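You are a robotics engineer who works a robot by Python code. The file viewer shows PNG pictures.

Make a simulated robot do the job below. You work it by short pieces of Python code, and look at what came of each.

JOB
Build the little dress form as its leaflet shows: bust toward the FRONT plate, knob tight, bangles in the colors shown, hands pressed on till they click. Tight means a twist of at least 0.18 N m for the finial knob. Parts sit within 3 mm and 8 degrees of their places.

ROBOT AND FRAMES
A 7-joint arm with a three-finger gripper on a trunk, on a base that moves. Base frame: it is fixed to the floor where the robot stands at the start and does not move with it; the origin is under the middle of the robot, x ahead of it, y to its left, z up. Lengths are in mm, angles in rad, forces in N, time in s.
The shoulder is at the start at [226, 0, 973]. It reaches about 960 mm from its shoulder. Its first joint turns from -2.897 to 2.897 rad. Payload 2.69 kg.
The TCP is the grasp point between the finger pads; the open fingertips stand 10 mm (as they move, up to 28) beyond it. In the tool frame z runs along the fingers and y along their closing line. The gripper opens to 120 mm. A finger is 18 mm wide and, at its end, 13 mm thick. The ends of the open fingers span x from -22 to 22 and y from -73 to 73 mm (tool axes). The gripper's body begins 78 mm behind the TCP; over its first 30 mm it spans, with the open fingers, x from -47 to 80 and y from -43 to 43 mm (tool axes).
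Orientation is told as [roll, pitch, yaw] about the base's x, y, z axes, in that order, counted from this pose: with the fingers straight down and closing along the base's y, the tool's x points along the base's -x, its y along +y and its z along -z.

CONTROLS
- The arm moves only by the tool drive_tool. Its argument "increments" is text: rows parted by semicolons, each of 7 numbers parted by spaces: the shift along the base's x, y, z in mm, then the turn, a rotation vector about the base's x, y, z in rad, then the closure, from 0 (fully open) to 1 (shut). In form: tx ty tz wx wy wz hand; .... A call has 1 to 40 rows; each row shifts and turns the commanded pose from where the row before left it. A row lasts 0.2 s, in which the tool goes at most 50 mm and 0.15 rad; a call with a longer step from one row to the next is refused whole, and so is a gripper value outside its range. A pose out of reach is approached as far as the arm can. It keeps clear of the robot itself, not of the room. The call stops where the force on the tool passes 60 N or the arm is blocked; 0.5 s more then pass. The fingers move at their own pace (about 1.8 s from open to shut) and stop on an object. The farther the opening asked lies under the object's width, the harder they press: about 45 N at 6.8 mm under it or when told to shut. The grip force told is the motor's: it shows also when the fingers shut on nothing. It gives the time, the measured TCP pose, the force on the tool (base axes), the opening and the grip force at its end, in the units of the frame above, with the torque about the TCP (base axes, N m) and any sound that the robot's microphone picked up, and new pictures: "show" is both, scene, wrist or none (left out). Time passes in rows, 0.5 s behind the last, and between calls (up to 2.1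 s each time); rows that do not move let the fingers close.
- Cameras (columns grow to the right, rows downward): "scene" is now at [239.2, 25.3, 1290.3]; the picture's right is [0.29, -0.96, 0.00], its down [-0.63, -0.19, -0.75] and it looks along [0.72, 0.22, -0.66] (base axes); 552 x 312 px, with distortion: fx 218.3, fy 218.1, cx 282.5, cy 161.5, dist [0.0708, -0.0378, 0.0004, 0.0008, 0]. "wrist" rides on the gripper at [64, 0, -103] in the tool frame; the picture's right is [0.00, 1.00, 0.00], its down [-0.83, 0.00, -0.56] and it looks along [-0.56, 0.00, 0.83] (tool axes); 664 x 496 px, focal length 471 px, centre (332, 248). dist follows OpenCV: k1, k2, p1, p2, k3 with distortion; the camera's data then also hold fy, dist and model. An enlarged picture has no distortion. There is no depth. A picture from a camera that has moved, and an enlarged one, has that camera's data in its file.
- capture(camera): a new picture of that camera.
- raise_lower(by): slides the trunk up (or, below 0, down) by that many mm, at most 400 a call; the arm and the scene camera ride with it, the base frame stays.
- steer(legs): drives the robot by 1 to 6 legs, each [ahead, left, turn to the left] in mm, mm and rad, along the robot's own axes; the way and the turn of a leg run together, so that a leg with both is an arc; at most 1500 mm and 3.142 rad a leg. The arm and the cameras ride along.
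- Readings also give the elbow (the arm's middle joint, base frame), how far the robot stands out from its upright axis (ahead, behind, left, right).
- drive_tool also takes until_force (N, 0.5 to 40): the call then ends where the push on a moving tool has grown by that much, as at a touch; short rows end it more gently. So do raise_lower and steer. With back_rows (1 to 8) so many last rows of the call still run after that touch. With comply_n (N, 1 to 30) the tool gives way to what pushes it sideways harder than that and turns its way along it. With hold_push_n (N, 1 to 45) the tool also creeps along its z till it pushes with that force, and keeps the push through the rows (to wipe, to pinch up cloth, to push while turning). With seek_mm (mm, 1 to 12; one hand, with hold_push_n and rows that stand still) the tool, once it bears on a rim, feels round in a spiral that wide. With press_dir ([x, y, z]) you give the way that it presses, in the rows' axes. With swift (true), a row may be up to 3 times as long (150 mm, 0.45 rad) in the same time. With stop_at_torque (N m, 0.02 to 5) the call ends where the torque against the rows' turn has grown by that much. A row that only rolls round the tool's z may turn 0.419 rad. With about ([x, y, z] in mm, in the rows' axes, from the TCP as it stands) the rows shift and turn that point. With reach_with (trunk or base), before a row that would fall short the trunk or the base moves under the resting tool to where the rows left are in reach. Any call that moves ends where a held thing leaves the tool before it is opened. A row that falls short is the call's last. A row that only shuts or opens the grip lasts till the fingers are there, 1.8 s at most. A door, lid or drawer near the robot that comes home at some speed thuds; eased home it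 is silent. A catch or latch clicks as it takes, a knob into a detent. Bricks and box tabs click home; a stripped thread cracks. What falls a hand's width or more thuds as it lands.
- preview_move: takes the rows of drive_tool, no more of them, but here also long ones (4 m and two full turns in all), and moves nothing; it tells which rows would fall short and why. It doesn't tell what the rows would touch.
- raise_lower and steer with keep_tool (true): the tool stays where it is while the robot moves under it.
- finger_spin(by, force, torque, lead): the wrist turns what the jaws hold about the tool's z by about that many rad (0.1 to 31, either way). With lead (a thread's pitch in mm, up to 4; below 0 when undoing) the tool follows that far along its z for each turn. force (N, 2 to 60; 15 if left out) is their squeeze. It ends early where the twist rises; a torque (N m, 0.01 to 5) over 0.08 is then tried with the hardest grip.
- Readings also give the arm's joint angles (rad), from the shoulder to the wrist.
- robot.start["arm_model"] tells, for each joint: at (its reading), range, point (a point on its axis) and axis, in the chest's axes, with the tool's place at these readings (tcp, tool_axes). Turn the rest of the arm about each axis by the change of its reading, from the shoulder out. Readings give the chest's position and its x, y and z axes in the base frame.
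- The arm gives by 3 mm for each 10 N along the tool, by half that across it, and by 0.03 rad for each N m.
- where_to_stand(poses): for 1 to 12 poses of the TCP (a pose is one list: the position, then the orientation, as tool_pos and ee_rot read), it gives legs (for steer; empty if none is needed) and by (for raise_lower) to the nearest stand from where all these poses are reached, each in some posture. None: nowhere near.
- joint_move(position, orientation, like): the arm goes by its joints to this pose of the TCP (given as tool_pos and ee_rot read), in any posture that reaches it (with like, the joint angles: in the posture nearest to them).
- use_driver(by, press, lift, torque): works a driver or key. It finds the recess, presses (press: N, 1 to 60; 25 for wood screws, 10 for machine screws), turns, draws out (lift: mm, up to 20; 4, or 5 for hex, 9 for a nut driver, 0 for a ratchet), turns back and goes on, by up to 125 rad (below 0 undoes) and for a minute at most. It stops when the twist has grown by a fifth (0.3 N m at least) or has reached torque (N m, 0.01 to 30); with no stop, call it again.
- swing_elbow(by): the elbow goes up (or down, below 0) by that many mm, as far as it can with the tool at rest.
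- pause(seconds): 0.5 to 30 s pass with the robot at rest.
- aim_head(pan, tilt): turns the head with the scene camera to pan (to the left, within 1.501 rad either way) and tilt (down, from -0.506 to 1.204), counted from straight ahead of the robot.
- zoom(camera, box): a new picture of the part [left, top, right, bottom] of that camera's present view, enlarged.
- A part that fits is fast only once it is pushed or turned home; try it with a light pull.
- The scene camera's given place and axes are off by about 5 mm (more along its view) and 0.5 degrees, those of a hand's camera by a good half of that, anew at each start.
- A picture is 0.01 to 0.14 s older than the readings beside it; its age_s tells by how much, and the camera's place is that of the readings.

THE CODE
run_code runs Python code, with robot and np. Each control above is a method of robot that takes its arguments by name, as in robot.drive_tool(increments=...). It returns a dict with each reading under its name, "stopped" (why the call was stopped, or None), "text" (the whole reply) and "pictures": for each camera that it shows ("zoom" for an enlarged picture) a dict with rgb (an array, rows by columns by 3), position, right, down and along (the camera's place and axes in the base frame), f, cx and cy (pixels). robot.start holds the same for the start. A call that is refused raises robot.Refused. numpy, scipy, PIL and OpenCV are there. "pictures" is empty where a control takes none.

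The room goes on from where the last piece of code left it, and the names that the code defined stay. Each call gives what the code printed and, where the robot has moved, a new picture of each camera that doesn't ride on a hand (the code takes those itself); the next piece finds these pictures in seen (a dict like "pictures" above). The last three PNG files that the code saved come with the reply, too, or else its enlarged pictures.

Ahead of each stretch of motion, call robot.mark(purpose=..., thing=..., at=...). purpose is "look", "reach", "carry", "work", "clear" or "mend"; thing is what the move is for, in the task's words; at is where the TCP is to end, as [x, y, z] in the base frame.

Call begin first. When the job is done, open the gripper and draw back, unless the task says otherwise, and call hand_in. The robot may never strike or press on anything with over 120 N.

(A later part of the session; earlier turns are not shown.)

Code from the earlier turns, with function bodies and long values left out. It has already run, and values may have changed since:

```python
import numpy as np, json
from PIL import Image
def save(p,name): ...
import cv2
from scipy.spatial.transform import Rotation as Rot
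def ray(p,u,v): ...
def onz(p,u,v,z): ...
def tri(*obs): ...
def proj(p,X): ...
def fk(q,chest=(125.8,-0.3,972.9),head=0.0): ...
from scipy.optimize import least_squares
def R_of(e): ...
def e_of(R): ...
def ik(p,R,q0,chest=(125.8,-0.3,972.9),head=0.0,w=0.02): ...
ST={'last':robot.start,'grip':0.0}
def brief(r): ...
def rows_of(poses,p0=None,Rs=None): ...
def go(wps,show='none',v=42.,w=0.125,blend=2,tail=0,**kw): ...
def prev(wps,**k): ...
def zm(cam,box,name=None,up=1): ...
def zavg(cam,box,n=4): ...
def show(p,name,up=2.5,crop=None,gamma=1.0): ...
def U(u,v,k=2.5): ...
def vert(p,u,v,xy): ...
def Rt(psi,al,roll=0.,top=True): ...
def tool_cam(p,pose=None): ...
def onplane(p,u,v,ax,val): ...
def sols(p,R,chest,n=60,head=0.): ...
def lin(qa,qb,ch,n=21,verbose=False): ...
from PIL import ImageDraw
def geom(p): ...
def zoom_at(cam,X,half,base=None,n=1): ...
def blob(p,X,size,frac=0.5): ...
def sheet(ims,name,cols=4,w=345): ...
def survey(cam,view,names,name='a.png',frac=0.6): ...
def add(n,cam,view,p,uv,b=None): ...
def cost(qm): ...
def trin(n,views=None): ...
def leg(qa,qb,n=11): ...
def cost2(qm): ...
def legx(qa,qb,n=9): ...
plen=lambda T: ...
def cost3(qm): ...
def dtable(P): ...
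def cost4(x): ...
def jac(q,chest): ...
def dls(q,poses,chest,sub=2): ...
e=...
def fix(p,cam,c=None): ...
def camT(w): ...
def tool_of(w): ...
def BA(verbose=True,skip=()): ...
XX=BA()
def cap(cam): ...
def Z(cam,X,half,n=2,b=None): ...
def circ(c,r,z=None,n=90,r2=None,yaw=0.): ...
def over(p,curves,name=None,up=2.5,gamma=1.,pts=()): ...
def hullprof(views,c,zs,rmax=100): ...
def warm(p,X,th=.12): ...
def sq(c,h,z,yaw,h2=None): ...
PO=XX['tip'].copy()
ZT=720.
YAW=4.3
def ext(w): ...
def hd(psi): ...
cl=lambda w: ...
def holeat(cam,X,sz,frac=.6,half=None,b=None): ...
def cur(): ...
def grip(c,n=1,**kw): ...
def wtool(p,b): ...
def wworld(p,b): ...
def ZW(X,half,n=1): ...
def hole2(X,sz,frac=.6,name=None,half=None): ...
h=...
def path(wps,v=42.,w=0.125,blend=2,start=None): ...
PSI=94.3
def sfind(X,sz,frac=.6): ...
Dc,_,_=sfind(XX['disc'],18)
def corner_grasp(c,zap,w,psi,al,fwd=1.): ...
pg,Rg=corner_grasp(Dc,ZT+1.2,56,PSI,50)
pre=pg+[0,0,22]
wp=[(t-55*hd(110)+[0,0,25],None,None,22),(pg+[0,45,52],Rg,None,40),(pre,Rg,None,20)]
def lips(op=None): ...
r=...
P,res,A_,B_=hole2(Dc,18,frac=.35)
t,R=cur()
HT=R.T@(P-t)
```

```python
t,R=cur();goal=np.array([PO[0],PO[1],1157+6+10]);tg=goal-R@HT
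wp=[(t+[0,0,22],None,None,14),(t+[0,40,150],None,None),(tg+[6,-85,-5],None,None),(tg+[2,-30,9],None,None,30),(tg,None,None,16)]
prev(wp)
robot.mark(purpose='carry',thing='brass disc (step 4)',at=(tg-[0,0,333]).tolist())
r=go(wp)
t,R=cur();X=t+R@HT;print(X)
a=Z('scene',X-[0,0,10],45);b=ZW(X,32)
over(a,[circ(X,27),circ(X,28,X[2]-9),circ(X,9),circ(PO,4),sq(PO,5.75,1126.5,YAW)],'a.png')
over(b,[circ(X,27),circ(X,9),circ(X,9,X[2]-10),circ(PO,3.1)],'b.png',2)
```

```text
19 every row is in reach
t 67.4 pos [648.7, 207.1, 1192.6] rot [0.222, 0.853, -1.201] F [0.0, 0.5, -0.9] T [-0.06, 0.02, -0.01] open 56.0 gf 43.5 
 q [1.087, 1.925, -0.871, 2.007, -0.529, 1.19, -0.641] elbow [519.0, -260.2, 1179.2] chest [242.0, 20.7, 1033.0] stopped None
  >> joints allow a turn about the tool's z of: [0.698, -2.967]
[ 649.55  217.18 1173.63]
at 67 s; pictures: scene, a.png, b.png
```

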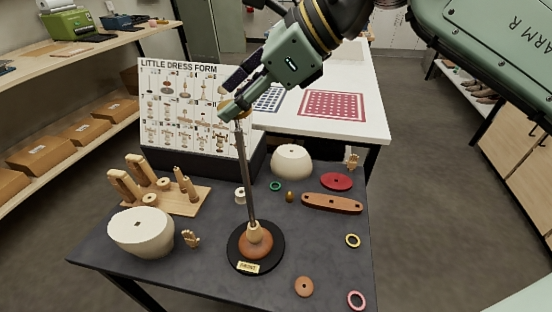

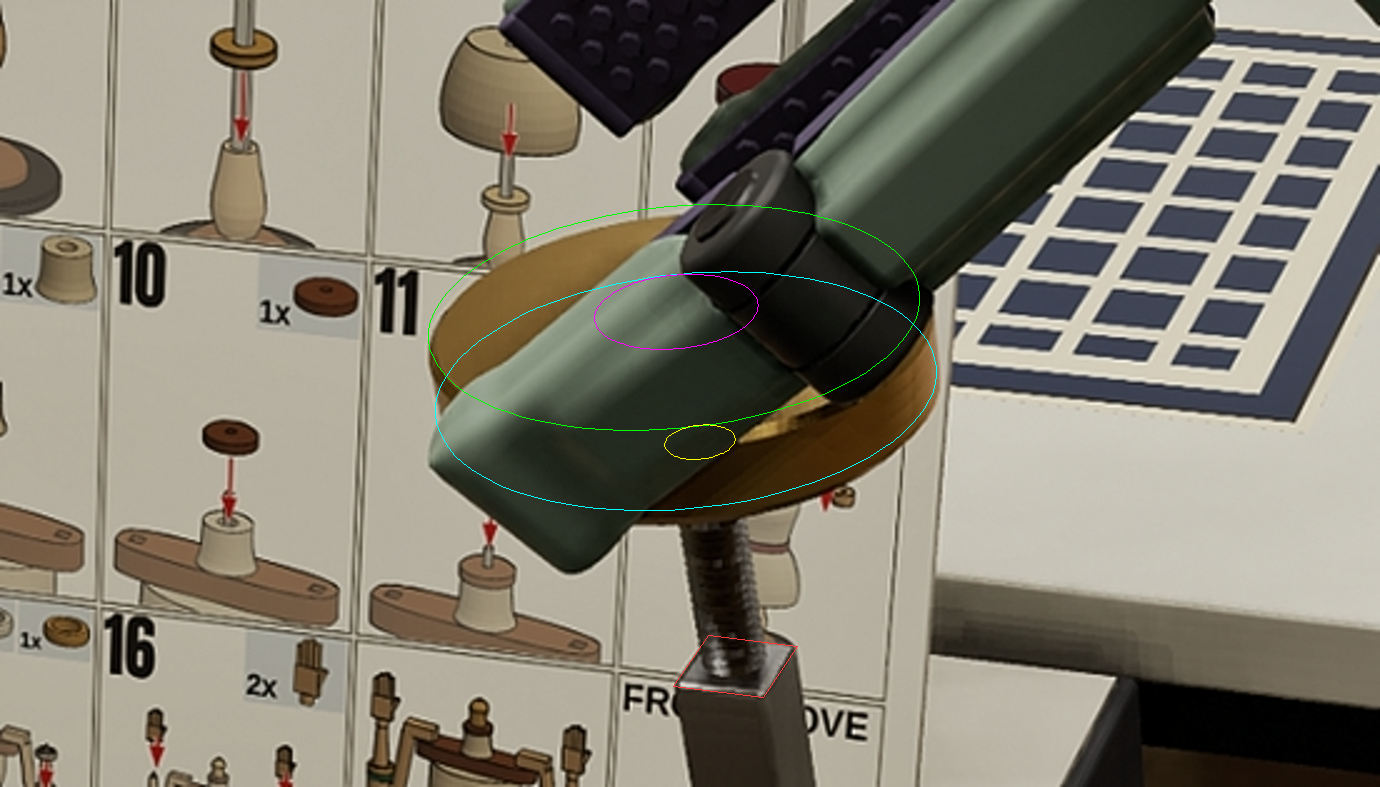

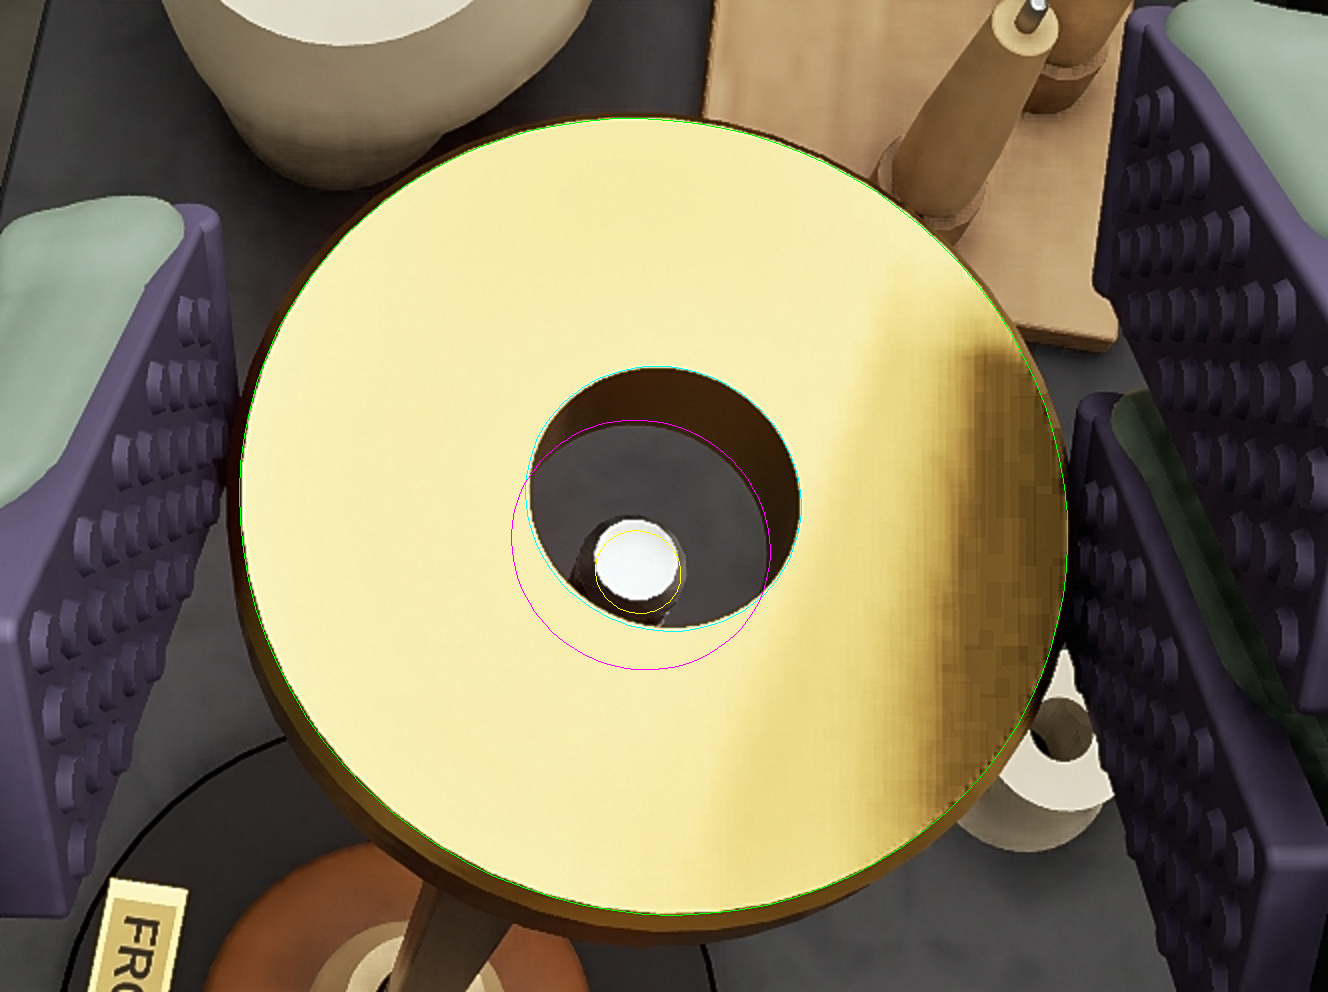

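```python
def lead(HT,ztop,corr=(0,0),guard=50,drift=(0,-0.8),uf=4,v=26):
    t,R=cur();t0=t+[corr[0],corr[1],0]
    if guard:
        r=go([(t0+[0,0,-1.5],None,None,3),(t0+[0,0,-guard],None,None,5)],blend=1,until_force=uf)
        if r['stopped'] or np.linalg.norm(r['force'][:2])>6: return r
    t,R=cur();dz=(t+R@HT)[2]-ztop
    r=go([(t+[drift[0]/2,drift[1]/2,-min(30,dz/2)],None,None,v*.75),(t+[drift[0],drift[1],-dz+7],None,None,v)],blend=2)
    if r['stopped']: return r
    t,R=cur();r=go([(t+[0,0,-12],None,None,2.5)],blend=.5,until_force=uf)
    t,R=cur();print('top at',t+R@HT);return r
r=lead(HT,840,(0.7,0.6),50)
over(Z('scene',[PO[0],PO[1],815],75),[circ(PO,27,839.5),circ(PO,28,830.5)],'a.png',gamma=.7)
HP=Z('scene',XX['hips']-[0,0,45],85,3);show(HP,'b.png')
Hc,_,_=sfind(XX['hips'],14);print(Hc,XX['hips'])
```

```text
t 70.0 pos [650.3, 206.8, 1156.0] rot [0.221, 0.848, -1.202] F [1.3, -0.3, -1.8] T [-0.01, 0.0, 0.01] open 56.0 gf 43.3 
 q [1.101, 1.874, -0.922, 2.086, -0.578, 1.141, -0.651] elbow [517.8, -269.2, 1161.4] chest [242.1, 20.7, 1032.9] stopped stopped in row 11: the force on the tool changed by as much as was asked; the commanded pose now lies on the row's line, as far along as the tool got
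  >> joints allow a turn about the tool's z of: [0.873, -2.967]
  >> stopped in row 11: the force on the tool changed by as much as was asked; the commanded pose now lies on the row's line, as far along as the tool got
[997.07 204.8  819.19] [996.98 204.77 819.19]
at 70 s; pictures: scene, a.png, b.png
```

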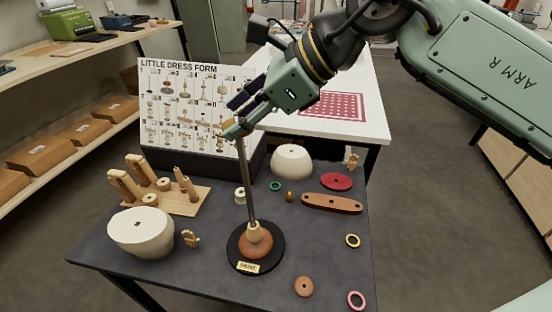

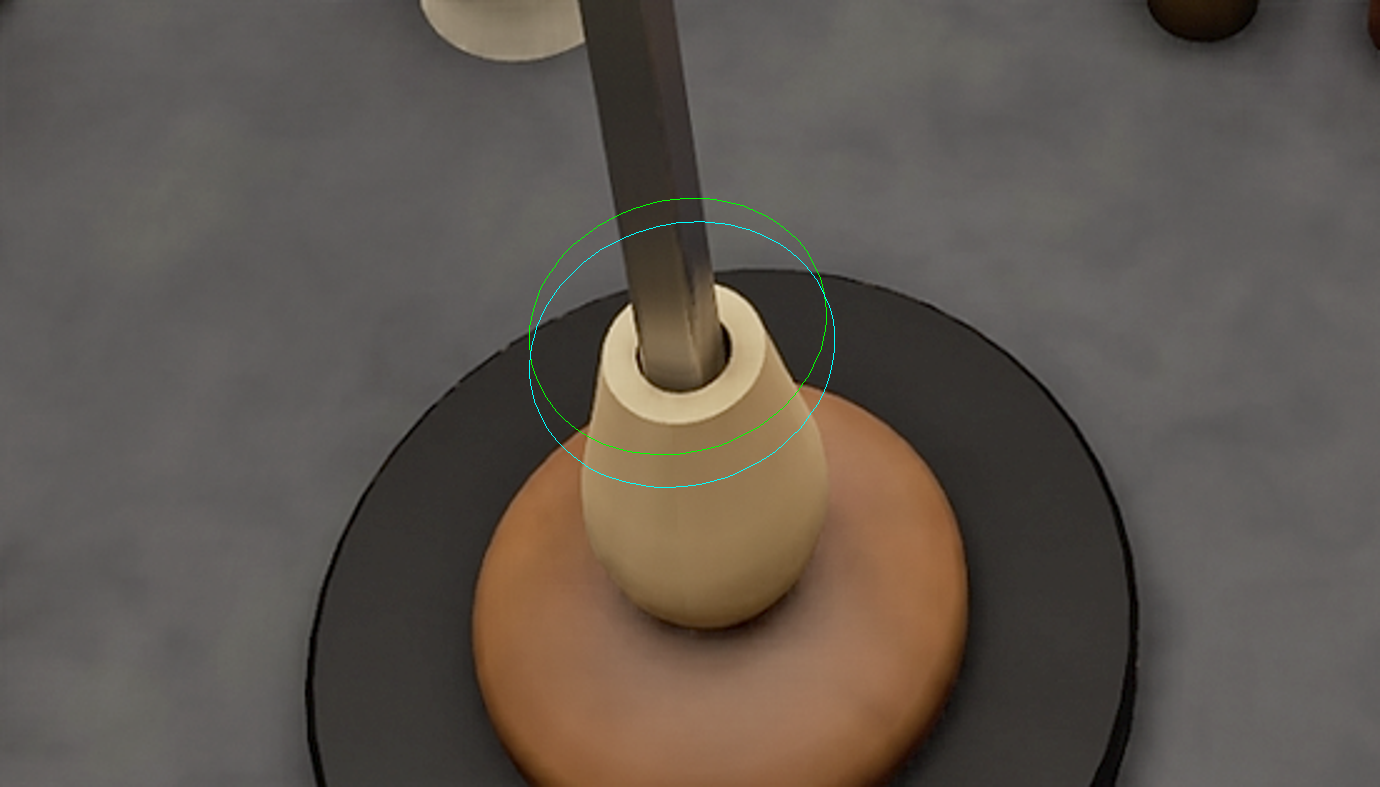

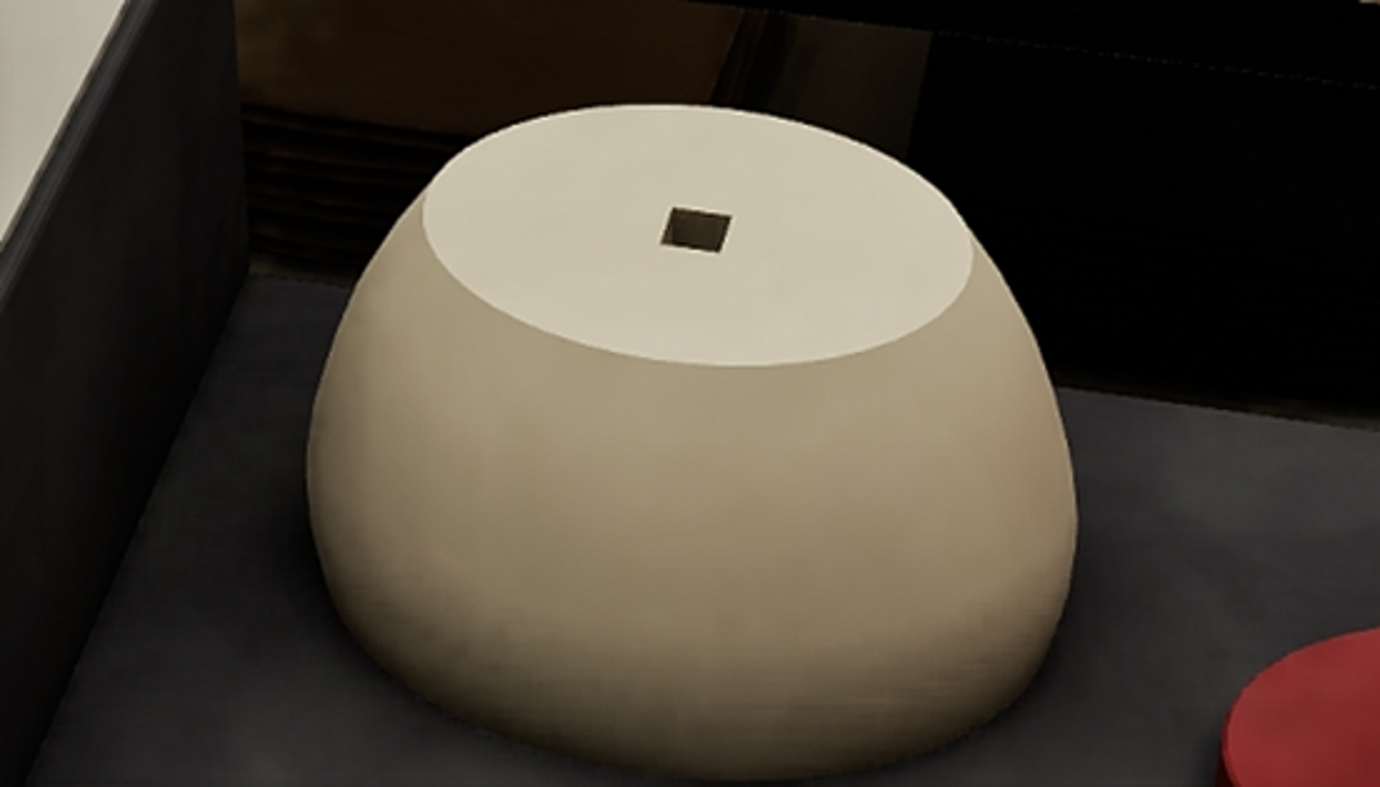

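```python
t,R=cur();X=t+R@HT;print(X)
a=Z('scene',X,40);b=ZW(X,20,2)
over(a,[circ(X,27),circ(X,28,X[2]-9),circ(PO,3.1),sq(PO,5.75,1126.5,YAW)],'a.png')
over(b,[circ(X,27),circ(X,9),circ(X,9,X[2]-10),circ(PO,3.1),sq(PO,5.75,1126.5,YAW)],'b.png',2,gamma=.55)
```

```text
[ 651.27  216.93 1137.58]
at 70 s; pictures: a.png, b.png
```

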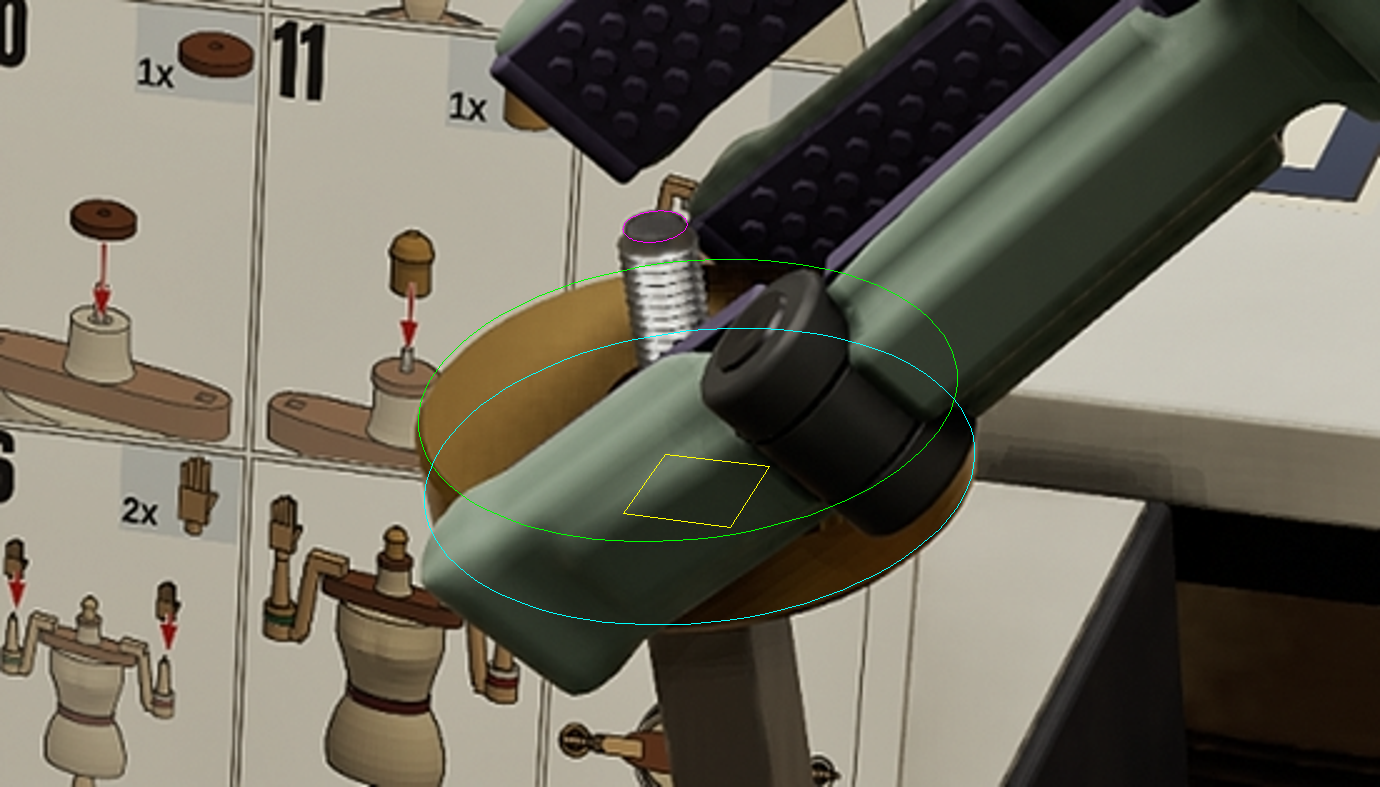

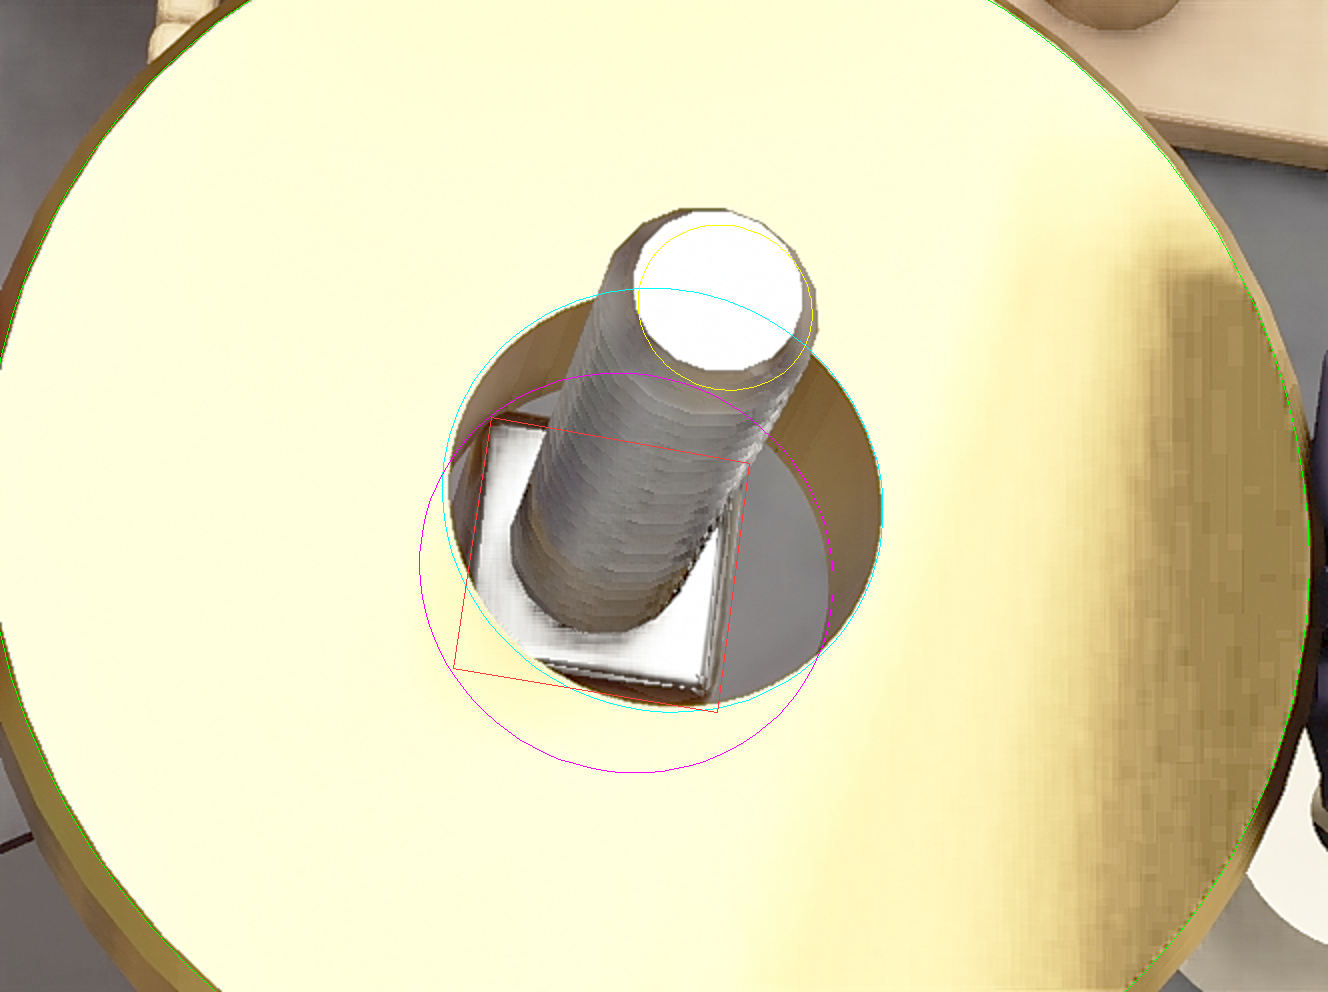

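```python
t,R=cur()
r=go([(t+[-1.1,0.8,0.3],None,None,1.5),(t+[-1.1,0.8,-14],None,None,4)],blend=.5,until_force=4)
if not r['stopped']:
    r=lead(HT,840,guard=0)
    over(Z('scene',[PO[0],PO[1],815],75),[circ(PO,27,839.5),circ(PO,28,830.5)],'a.png',gamma=.7)
```

```text
t 71.7 pos [650.1, 208.5, 1143.0] rot [0.221, 0.848, -1.202] F [-0.6, 0.2, -1.4] T [0.01, 0.01, 0.01] open 56.0 gf 42.5 
 q [1.108, 1.857, -0.944, 2.121, -0.597, 1.117, -0.653] elbow [516.1, -272.9, 1153.6] chest [242.0, 20.7, 1033.0] stopped None
  >> joints allow a turn about the tool's z of: [0.873, -2.793]
t 75.0 pos [650.4, 209.2, 864.5] rot [0.222, 0.848, -1.199] F [0.0, -1.5, -0.5] T [-0.06, 0.04, 0.0] open 56.0 gf 43.5 
 q [1.173, 1.606, -1.648, 2.414, -1.127, 0.724, -0.833] elbow [514.4, -299.9, 1044.8] chest [241.2, 19.8, 1034.7] stopped None
  >> joints allow a turn about the tool's z of: [4.712, -2.269]
t 76.3 pos [649.7, 208.8, 860.2] rot [0.22, 0.852, -1.204] F [-1.0, -0.7, -0.2] T [0.01, -0.02, -0.01] open 56.0 gf 43.3 
 q [1.171, 1.6, -1.66, 2.414, -1.136, 0.719, -0.838] elbow [514.6, -297.8, 1044.1] chest [241.4, 19.7, 1034.6] stopped stopped in row 4: the force on the tool changed by as much as was asked; the commanded pose now lies on the row's line, as far along as the tool got
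  >> joints allow a turn about the tool's z of: [4.712, -2.269]
  >> stopped in row 4: the force on the tool changed by as much as was asked; the commanded pose now lies on the row's line, as far along as the tool got
top at [650.31 218.42 841.6 ]
at 76 s; pictures: scene, a.png
```

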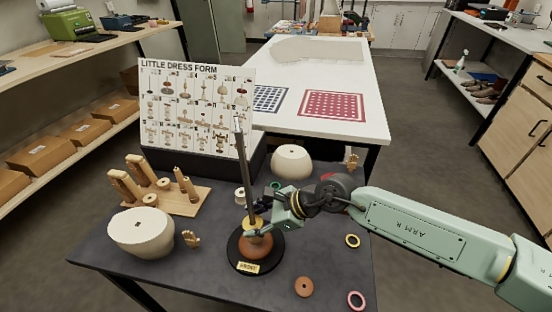

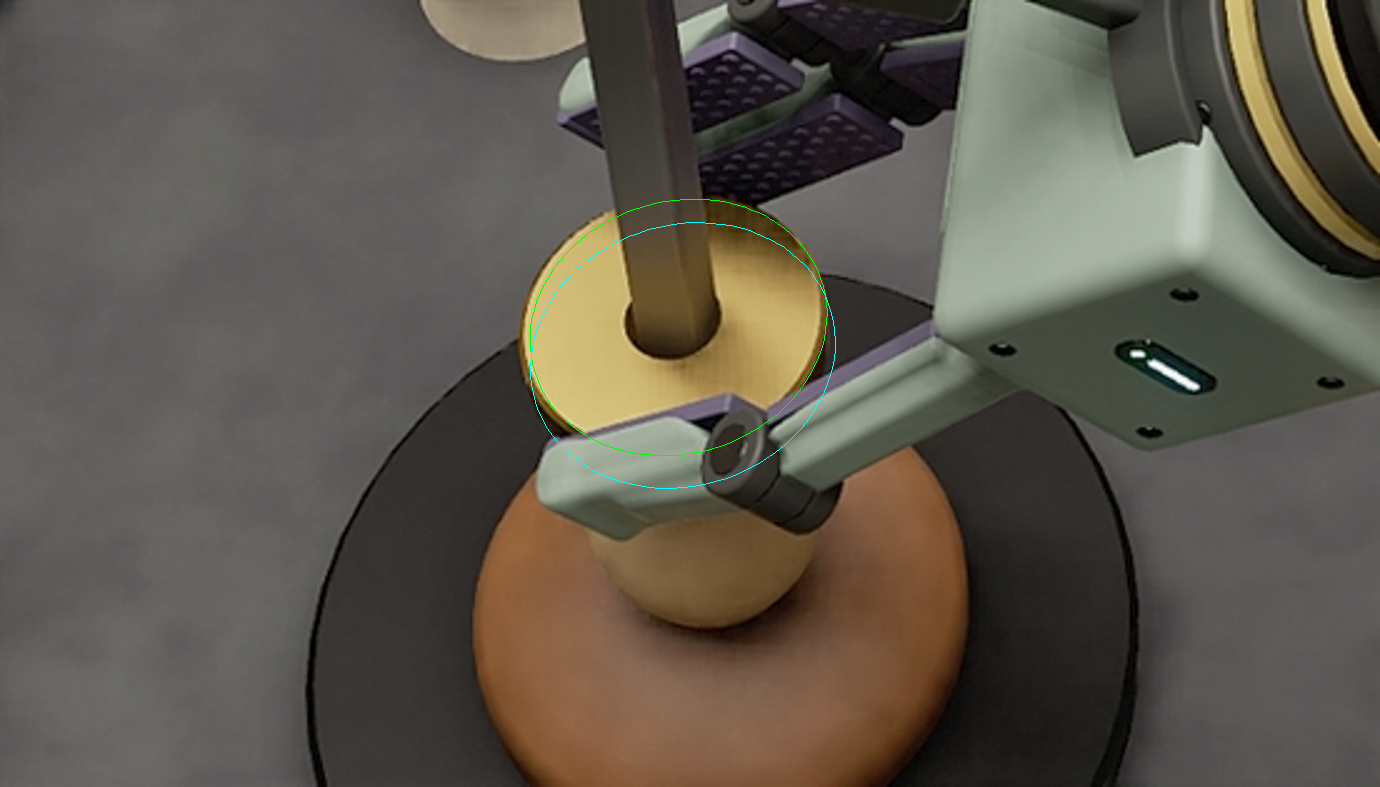

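```python
t,R=cur()
robot.mark(purpose='clear',thing='brass disc (step 4)',at=(t-60*hd(PSI)+[0,0,25]).tolist())
r=grip(cl(74))
Rh=Rt(94.0,50)
look=np.array([Hc[0],Hc[1],865])-95*hd(94)
robot.mark(purpose='reach',thing='hips (step 5)',at=[998,192,815])
wp=[(t-70*hd(PSI)+[0,0,25],None,None,22),(look+[-120,-10,15],Rh,0.,42),(look,Rh,None,32)]
prev(wp);r=go(wp)
HW=ZW(Hc-[0,0,45],85,3);show(HW,'a.png',2)
P,res,A_,B_=hole2(Hc,14,name='b.png');print(P,res)
```

```text
t 77.1 pos [649.6, 208.8, 860.2] rot [0.221, 0.853, -1.201] F [0.4, -0.9, -0.7] T [-0.01, 0.02, -0.01] open 74.2 gf 0.0 
 q [1.171, 1.6, -1.66, 2.414, -1.136, 0.719, -0.838] elbow [514.6, -297.8, 1044.1] chest [241.4, 19.7, 1034.6] stopped None
  >> mean force: [0.08, 0.17, -0.11]
  >> joints allow a turn about the tool's z of: [4.712, -2.269]
15 every row is in reach
t 80.6 pos [1004.0, 111.1, 862.9] rot [-0.005, 0.872, -1.506] F [0.5, 0.9, 0.4] T [-0.05, -0.04, -0.01] open 119.8 gf 0.0 
 q [0.567, 1.501, -1.496, 0.881, -0.817, 1.4, -1.403] elbow [664.8, -146.3, 1013.0] chest [241.6, 19.2, 1037.4] stopped None
  >> joints allow a turn about the tool's z of: [4.712, -1.571]
[996.9  205.14 819.77] [0.5, 0.5]
at 81 s; pictures: scene, a.png, b.png
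```

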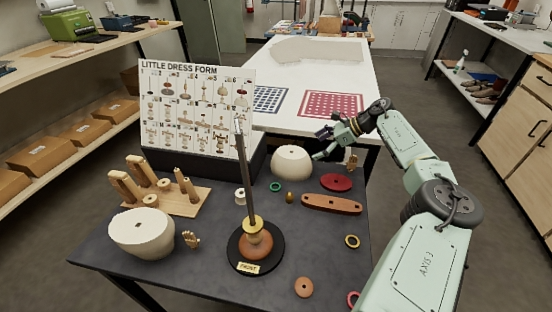

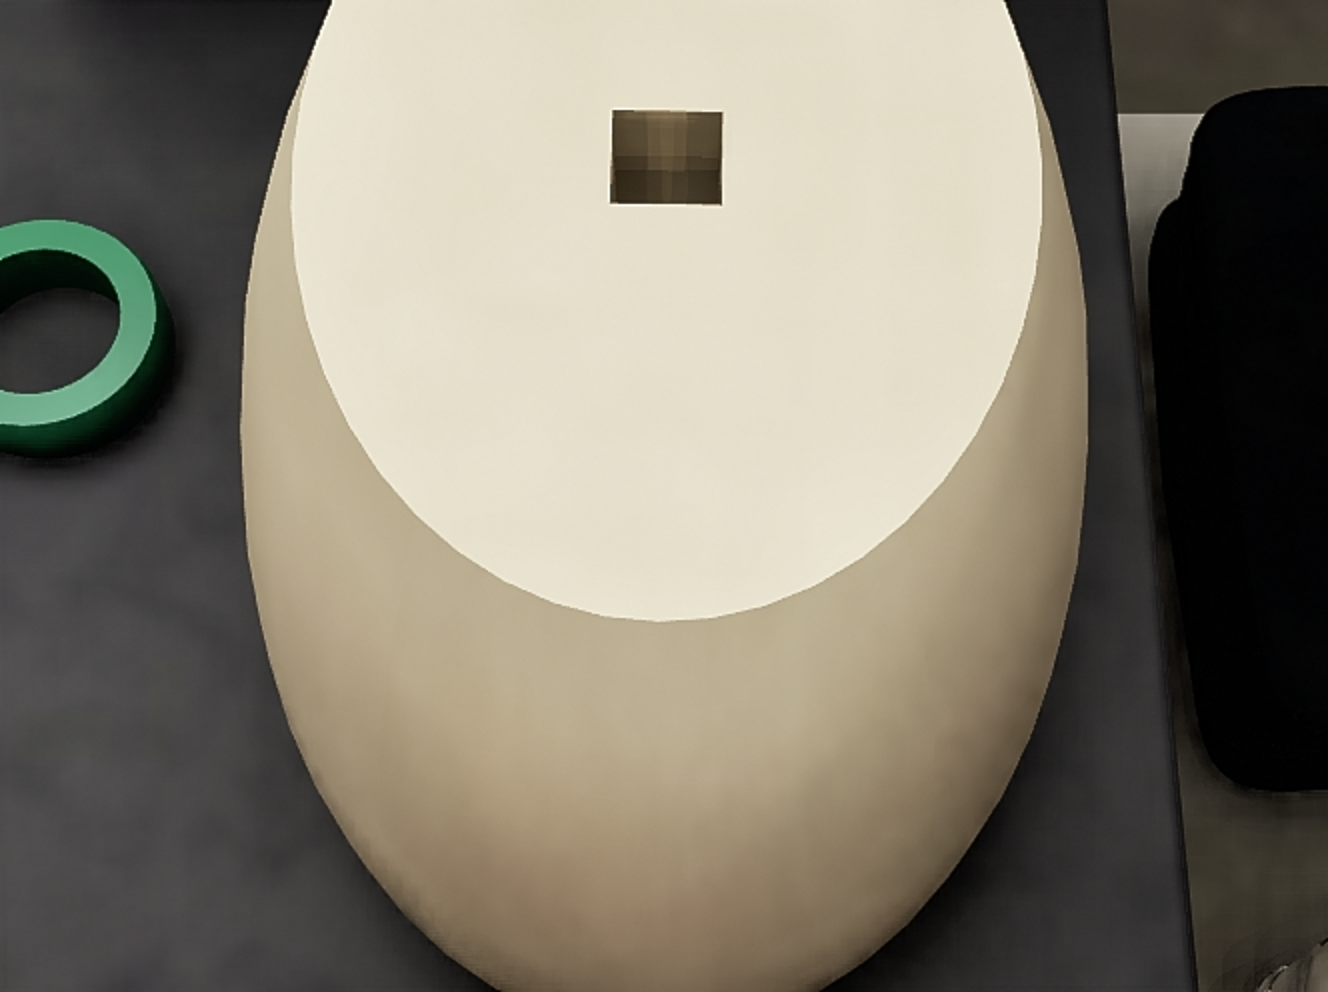

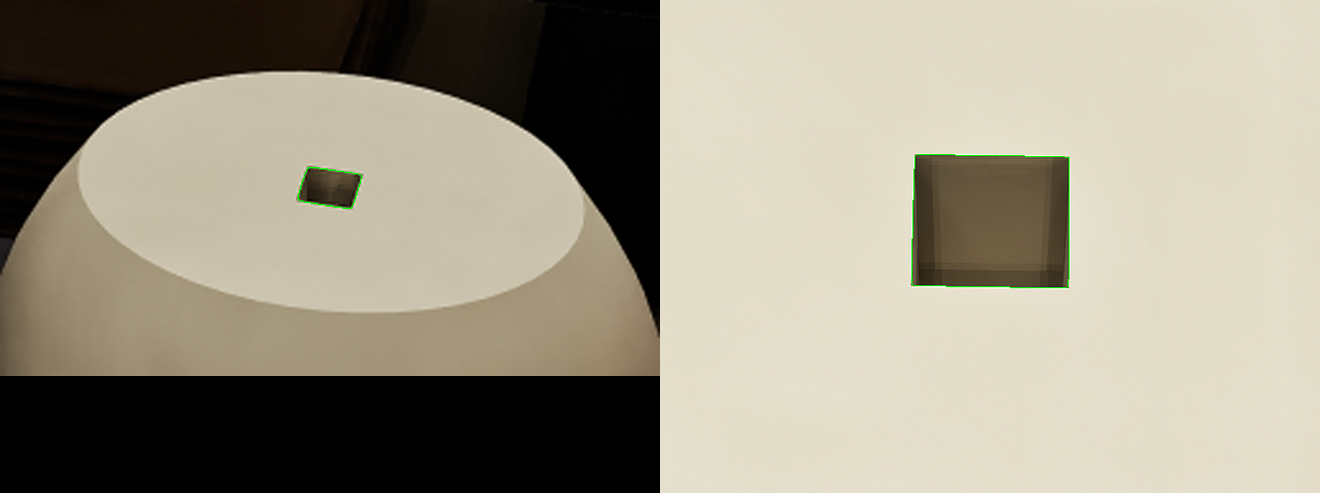

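```python
def light(p,X,th=70,sat=.05):
    a=cv2.GaussianBlur(p['rgb'].astype(np.float32),(0,0),1);m=(((a[...,0]-a[...,2])/(a.max(2)+12)>sat)&(a.max(2)>th)).astype(np.uint8)
    m=cv2.morphologyEx(m,cv2.MORPH_OPEN,np.ones((7,7)))
    cs=cv2.findContours(m,cv2.RETR_EXTERNAL,cv2.CHAIN_APPROX_NONE)[0];u,v=proj(p,X)[0]
    c=max(cs,key=lambda c:cv2.pointPolygonTest(c,(float(u),float(v)),True));return c[:,0].astype(float)
from scipy.interpolate import CubicSpline
zs=np.array([720,740,760,780,800,820.]);zz=np.linspace(720,820,21)
sil=[(HP,light(HP,Hc,45)),(HW,light(HW,Hc-[0,25,0],55))]
sil=[(p,c[(c[:,0]>3)&(c[:,1]>3)&(c[:,0]<p['rgb'].shape[1]-4)&(c[:,1]<p['rgb'].shape[0]-4)][::6]) for p,c in sil]
def model(x): 
    A=CubicSpline(zs,x[:6])(zz);B=CubicSpline(zs,x[6:12])(zz);return [circ(Hc,b_,z_,60,a_,4.) for a_,b_,z_ in zip(A,B,zz)]
def f(x):
    M=np.vstack(model(x));r=[]
    for p,c in sil:
        h=cv2.convexHull(proj(p,M).astype(np.float32));k=np.linalg.norm(Hc-p['position'])/p['f']
        r+=[cv2.pointPolygonTest(h,(float(u),float(v)),True)*k for u,v in c]
    return np.r_[r,.3*np.diff(x[:6],3),.3*np.diff(x[6:],3),.5*np.diff(x[:6]/x[6:])*60]
s=least_squares(f,[84,86,84,78,69,58,62,64,62,58,52,44],diff_step=1e-3,loss='soft_l1',f_scale=.5);print(s.x,np.abs(s.fun).mean());HPROF=s.x
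print(np.c_[zz,CubicSpline(zs,s.x[6:])(zz)][::2].T)
top=np.array([onz(HW,*U(*q,2),819.8) for q in[(291,190),(1042,190),(662,621)]]);print(top,np.linalg.norm(top[0]-top[1]))
sheet([over(HP,model(s.x)[::2],up=1.5),over(HW,model(s.x)[::2],up=1.5)],'a.png',2,690)
P4=np.array([onz(B_[0],*h,819.8)[:2] for h in B_[2]],np.float32);print(cv2.minAreaRect(P4))
```

```text
[80.11 85.43 84.12 78.68 70.01 57.72 56.05 61.68 62.2  58.41 52.34 42.89] 0.3581102845502465
[[720.   730.   740.   750.   760.   770.   780.   790.   800.   810.   820.  ]
 [ 56.05  59.52  61.68  62.56  62.2   60.7   58.41  55.67  52.34  48.16  42.89]]
[[ 954.67  198.25  819.8 ]
 [1039.91  204.57  819.8 ]
 [1000.72  148.01  819.8 ]] 85.47371284289204
((997.041259765625, 205.8275146484375), (12.782280921936035, 12.797815322875977), 3.248297929763794)
at 81 s; pictures: a.png
```

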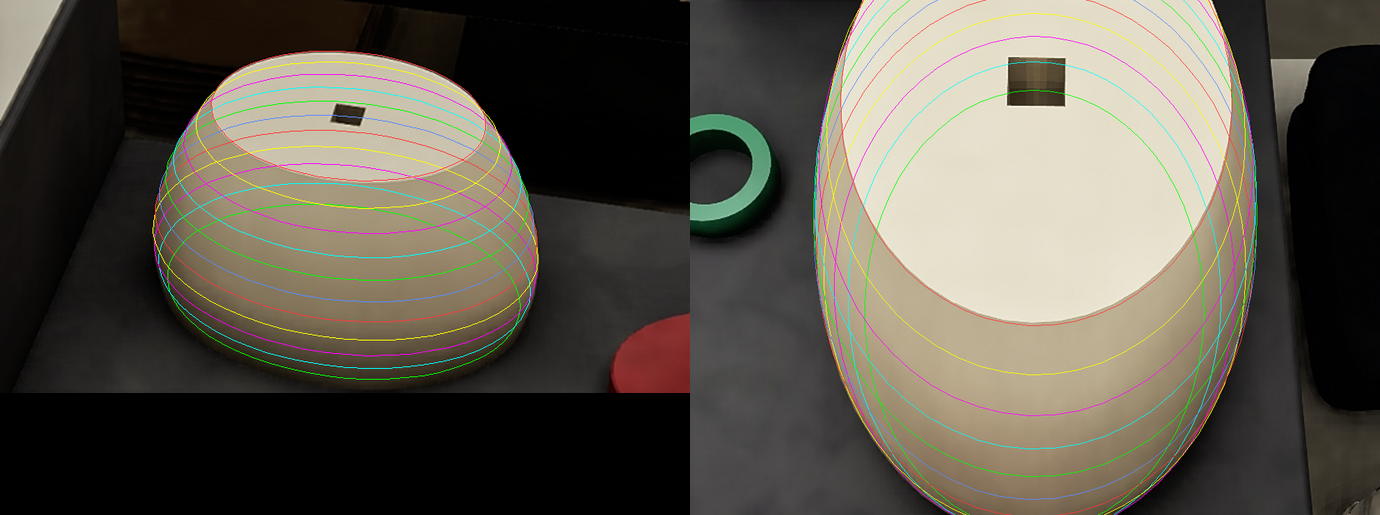

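```python
def corner_grasp2(c,zap,w,psi,al,fwd=0.):
    R=Rt(psi,al,-np.degrees(np.arctan(13/w)))
    return np.array([c[0],c[1],zap])+fwd*hd(psi)-R@np.array([-15.0,-0.7,ext(w-2)-.7]),R
Hc=np.array([997.0,205.2,819.8])
pg,Rg=corner_grasp2(Hc,790,111.4,93.7,50);print(pg)
robot.mark(purpose='reach',thing='hips (step 5)',at=pg.tolist())
r=go([(pg+[0,0,30]-12*hd(94),Rg,None,28),(pg+[0,0,10],Rg,None,14)])
t,R=cur();P,res,A_,B_=hole2(Hc,14);d=onz(B_[0],*B_[1],819.8)-Hc;print(P,res,d,t-pg)
show(cap('wrist'),'a.png',1.5)
if np.abs(d).max()<2.5:
    r=go([(pg+.7*d,Rg,None,4)],blend=.5,until_force=4)
    if not r['stopped']: r=grip(cl(98),2)
    P,res,A_,B_=hole2(Hc,14);t,R=cur();HT=R.T@(P-t);print(P,res,HT)
    show(cap('wrist'),'b.png',1.5);over(Z('scene',Hc-[0,0,30],85),model(HPROF)[::4],'c.png')
```

```text
[996.03 204.08 810.44]
t 82.3 pos [994.1, 205.6, 820.6] rot [0.134, 0.86, -1.335] F [-0.2, -0.1, 0.2] T [-0.04, 0.01, 0.03] open 119.8 gf 0.0 
 q [0.489, 1.431, -1.517, 0.995, -0.894, 1.216, -1.412] elbow [672.3, -115.2, 989.6] chest [241.7, 19.3, 1037.4] stopped None
  >> joints allow a turn about the tool's z of: [4.887, -1.571]
[997.03 205.22 819.24] [0.4, 0.4] [0.   0.31 0.  ] [-1.25  1.05 10.04]
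t 83.4 pos [996.5, 202.1, 811.6] rot [0.15, 0.867, -1.314] F [0.2, 0.1, -0.1] T [-0.02, 0.0, -0.01] open 119.8 gf 0.0 
 q [0.482, 1.412, -1.513, 0.972, -0.894, 1.22, -1.447] elbow [674.5, -115.5, 982.4] chest [241.7, 19.3, 1037.4] stopped None
  >> joints allow a turn about the tool's z of: [4.887, -1.571]
t 84.6 pos [996.4, 201.7, 811.9] rot [0.15, 0.867, -1.314] F [0.3, -1.4, 1.5] T [0.01, -0.02, 0.05] open 109.1 gf 44.9 
 q [0.482, 1.412, -1.513, 0.972, -0.894, 1.22, -1.447] elbow [672.9, -113.1, 980.4] chest [241.6, 19.2, 1037.4] stopped None
  >> mean force: [-0.14, -0.21, 0.28]
  >> joints allow a turn about the tool's z of: [4.887, -1.571]
[997.51 204.61 818.83] [0.4, 0.4] [ 7.15  2.22 -2.38]
at 85 s; pictures: scene, a.png, b.png, c.png
```

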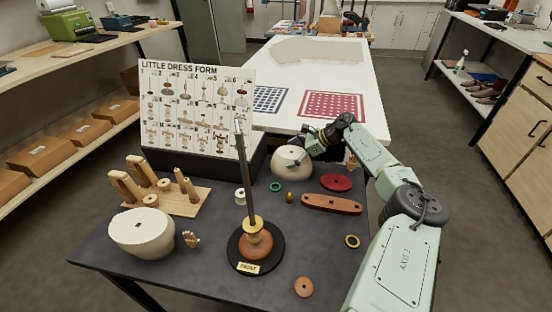

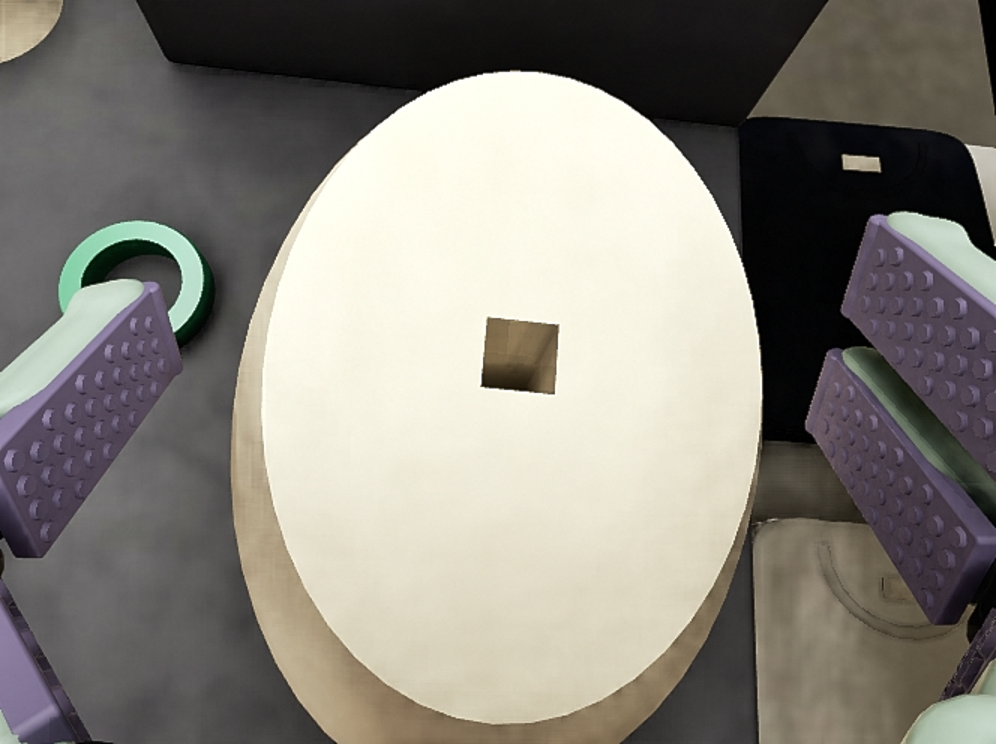

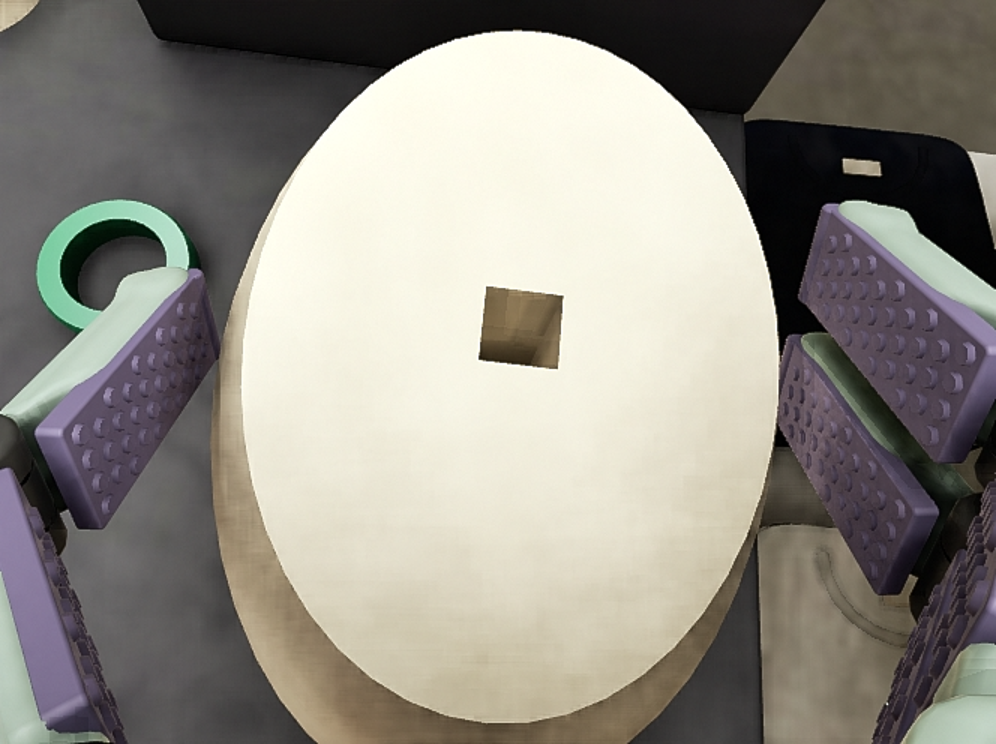

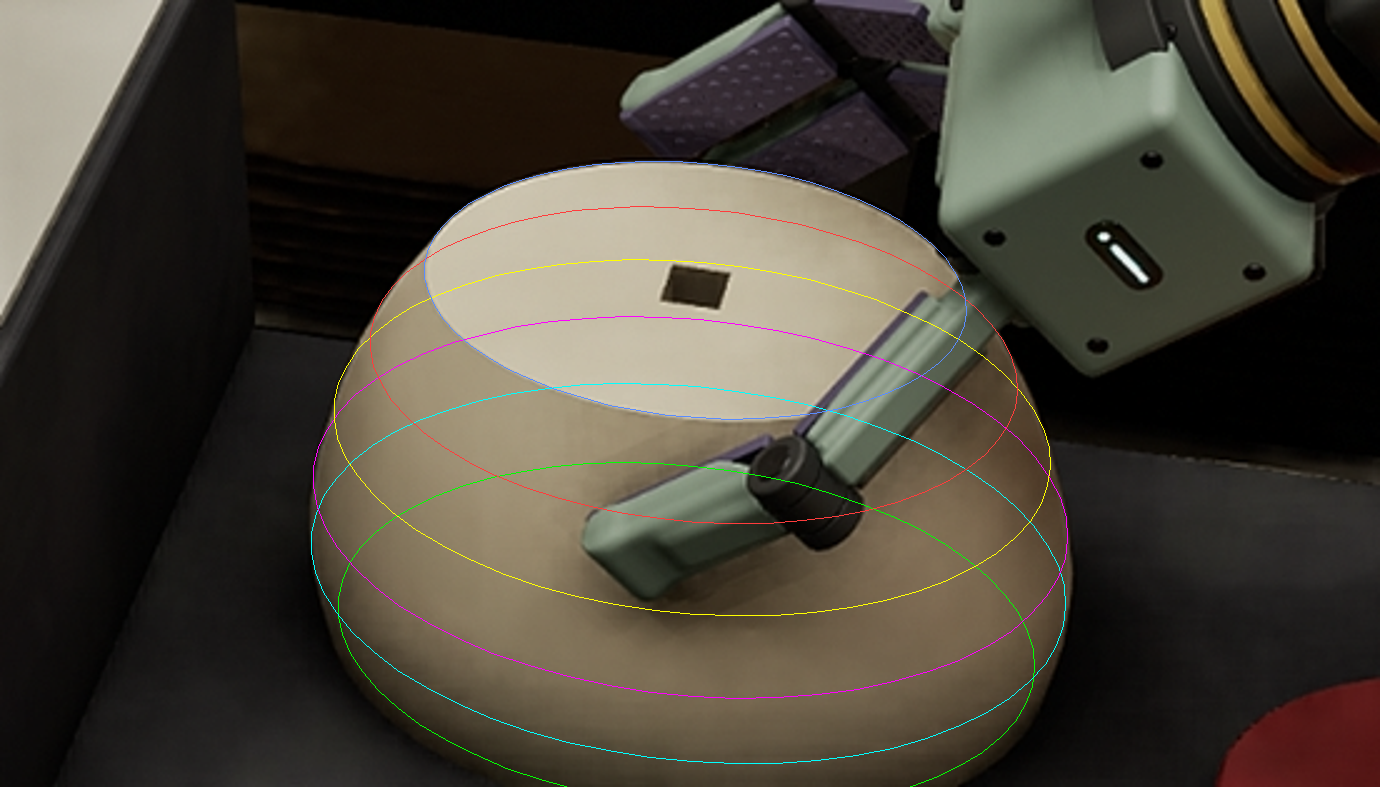

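```python
def topface(X,half,th=None,b=None):
    """outline of the bright top face and of its hole, wrist camera, placed in the room"""
    p=ZW(X,half,2);g=cv2.GaussianBlur(p['rgb'].astype(np.float32).min(2),(0,0),.8)
    u,v=proj(p,X)[0];k=p['f']/np.linalg.norm(X-p['position'])
    ring=[g[int(v+14*k*np.sin(a)),int(u+14*k*np.cos(a))] for a in np.linspace(0,6.28,12)]
    m=(g>(th or np.median(ring)*.88)).astype(np.uint8)
    cs=cv2.findContours(m,cv2.RETR_EXTERNAL,cv2.CHAIN_APPROX_NONE)[0]
    c=max(cs,key=lambda c:cv2.pointPolygonTest(c,(float(u),float(v)),True))[:,0].astype(float)
    H,W=g.shape;c=c[(c[:,0]>2)&(c[:,1]>2)&(c[:,0]<W-3)&(c[:,1]<H-3)]
    return p,c
def fit_ell(p,c,X,ab,yaw,free_ab=False):
    O=np.array(p['position']);Dr=np.array([ray(p,*q)[1] for q in c[::3]])
    def f(x):
        Rm=Rot.from_euler('zxy',[x[5],x[3],x[4]],degrees=True).as_matrix();n=Rm[:,2];C=x[:3]
        Q=(O+Dr*(((C-O)@n)/(Dr@n))[:,None]-C)@Rm;b_,a_=x[6:8] if free_ab else ab
        e=(np.sqrt((Q[:,0]/b_)**2+(Q[:,1]/a_)**2)-1)*(a_+b_)/2
        return np.r_[e,(x[2]-X[2])*10,x[3]*10,x[4]*10] if free_ab else e
    s=least_squares(f,np.r_[X,0,0,yaw,ab] if free_ab else np.r_[X,0,0,yaw],loss='soft_l1',f_scale=.15)
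    return s.x,np.abs(s.fun).mean()
p,c=topface(np.array([997.2,205,819.8]),62);x,e=fit_ell(p,c,np.array([997.2,205,819.8]),(42.8,57.7),4,True);print(x,e);HAB=x[6:8]
x,e=fit_ell(p,c,x[:3],HAB,4);print(x,e);X0h=x.copy()
t,R=cur();HT=R.T@(x[:3]-t)
robot.mark(purpose='carry',thing='hips (step 5)',at=[649,214,932])
r=go([(t+[0,0,25],None,None,8)],tail=2)
t,R=cur();p,c=topface(t+R@HT,62);x,e=fit_ell(p,c,t+R@HT,HAB,4);print(x,e,R.T@(x[:3]-t),HT)
im=Image.fromarray(p['rgb']);d=ImageDraw.Draw(im);d.point([tuple(q) for q in c],fill=(255,0,0));im.resize((996,744)).save('a.png')
```

```text
[993.77 215.43 819.82  -0.    -0.   -24.48  39.3   47.85] 2.102252254274453
[984.06 211.43 830.39  -7.28 -33.41  36.49] 1.8327284159888633
t 86.3 pos [996.7, 203.5, 837.0] rot [0.147, 0.867, -1.315] F [0.4, 0.3, -2.7] T [0.0, -0.02, 0.01] open 109.1 gf 44.7 
 q [0.483, 1.445, -1.496, 0.983, -0.885, 1.239, -1.415] elbow [674.1, -115.8, 996.2] chest [241.8, 19.3, 1037.3] stopped None
  >> mean force: [0.04, -0.05, -2.56]
  >> joints allow a turn about the tool's z of: [4.887, -1.571]
[985.76 215.5  854.86  -9.46 -30.16  30.37] 1.882142169012443 [22.97 -7.8  -2.19] [22.45 -8.95 -3.9 ]
at 86 s; pictures: scene, a.png
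```

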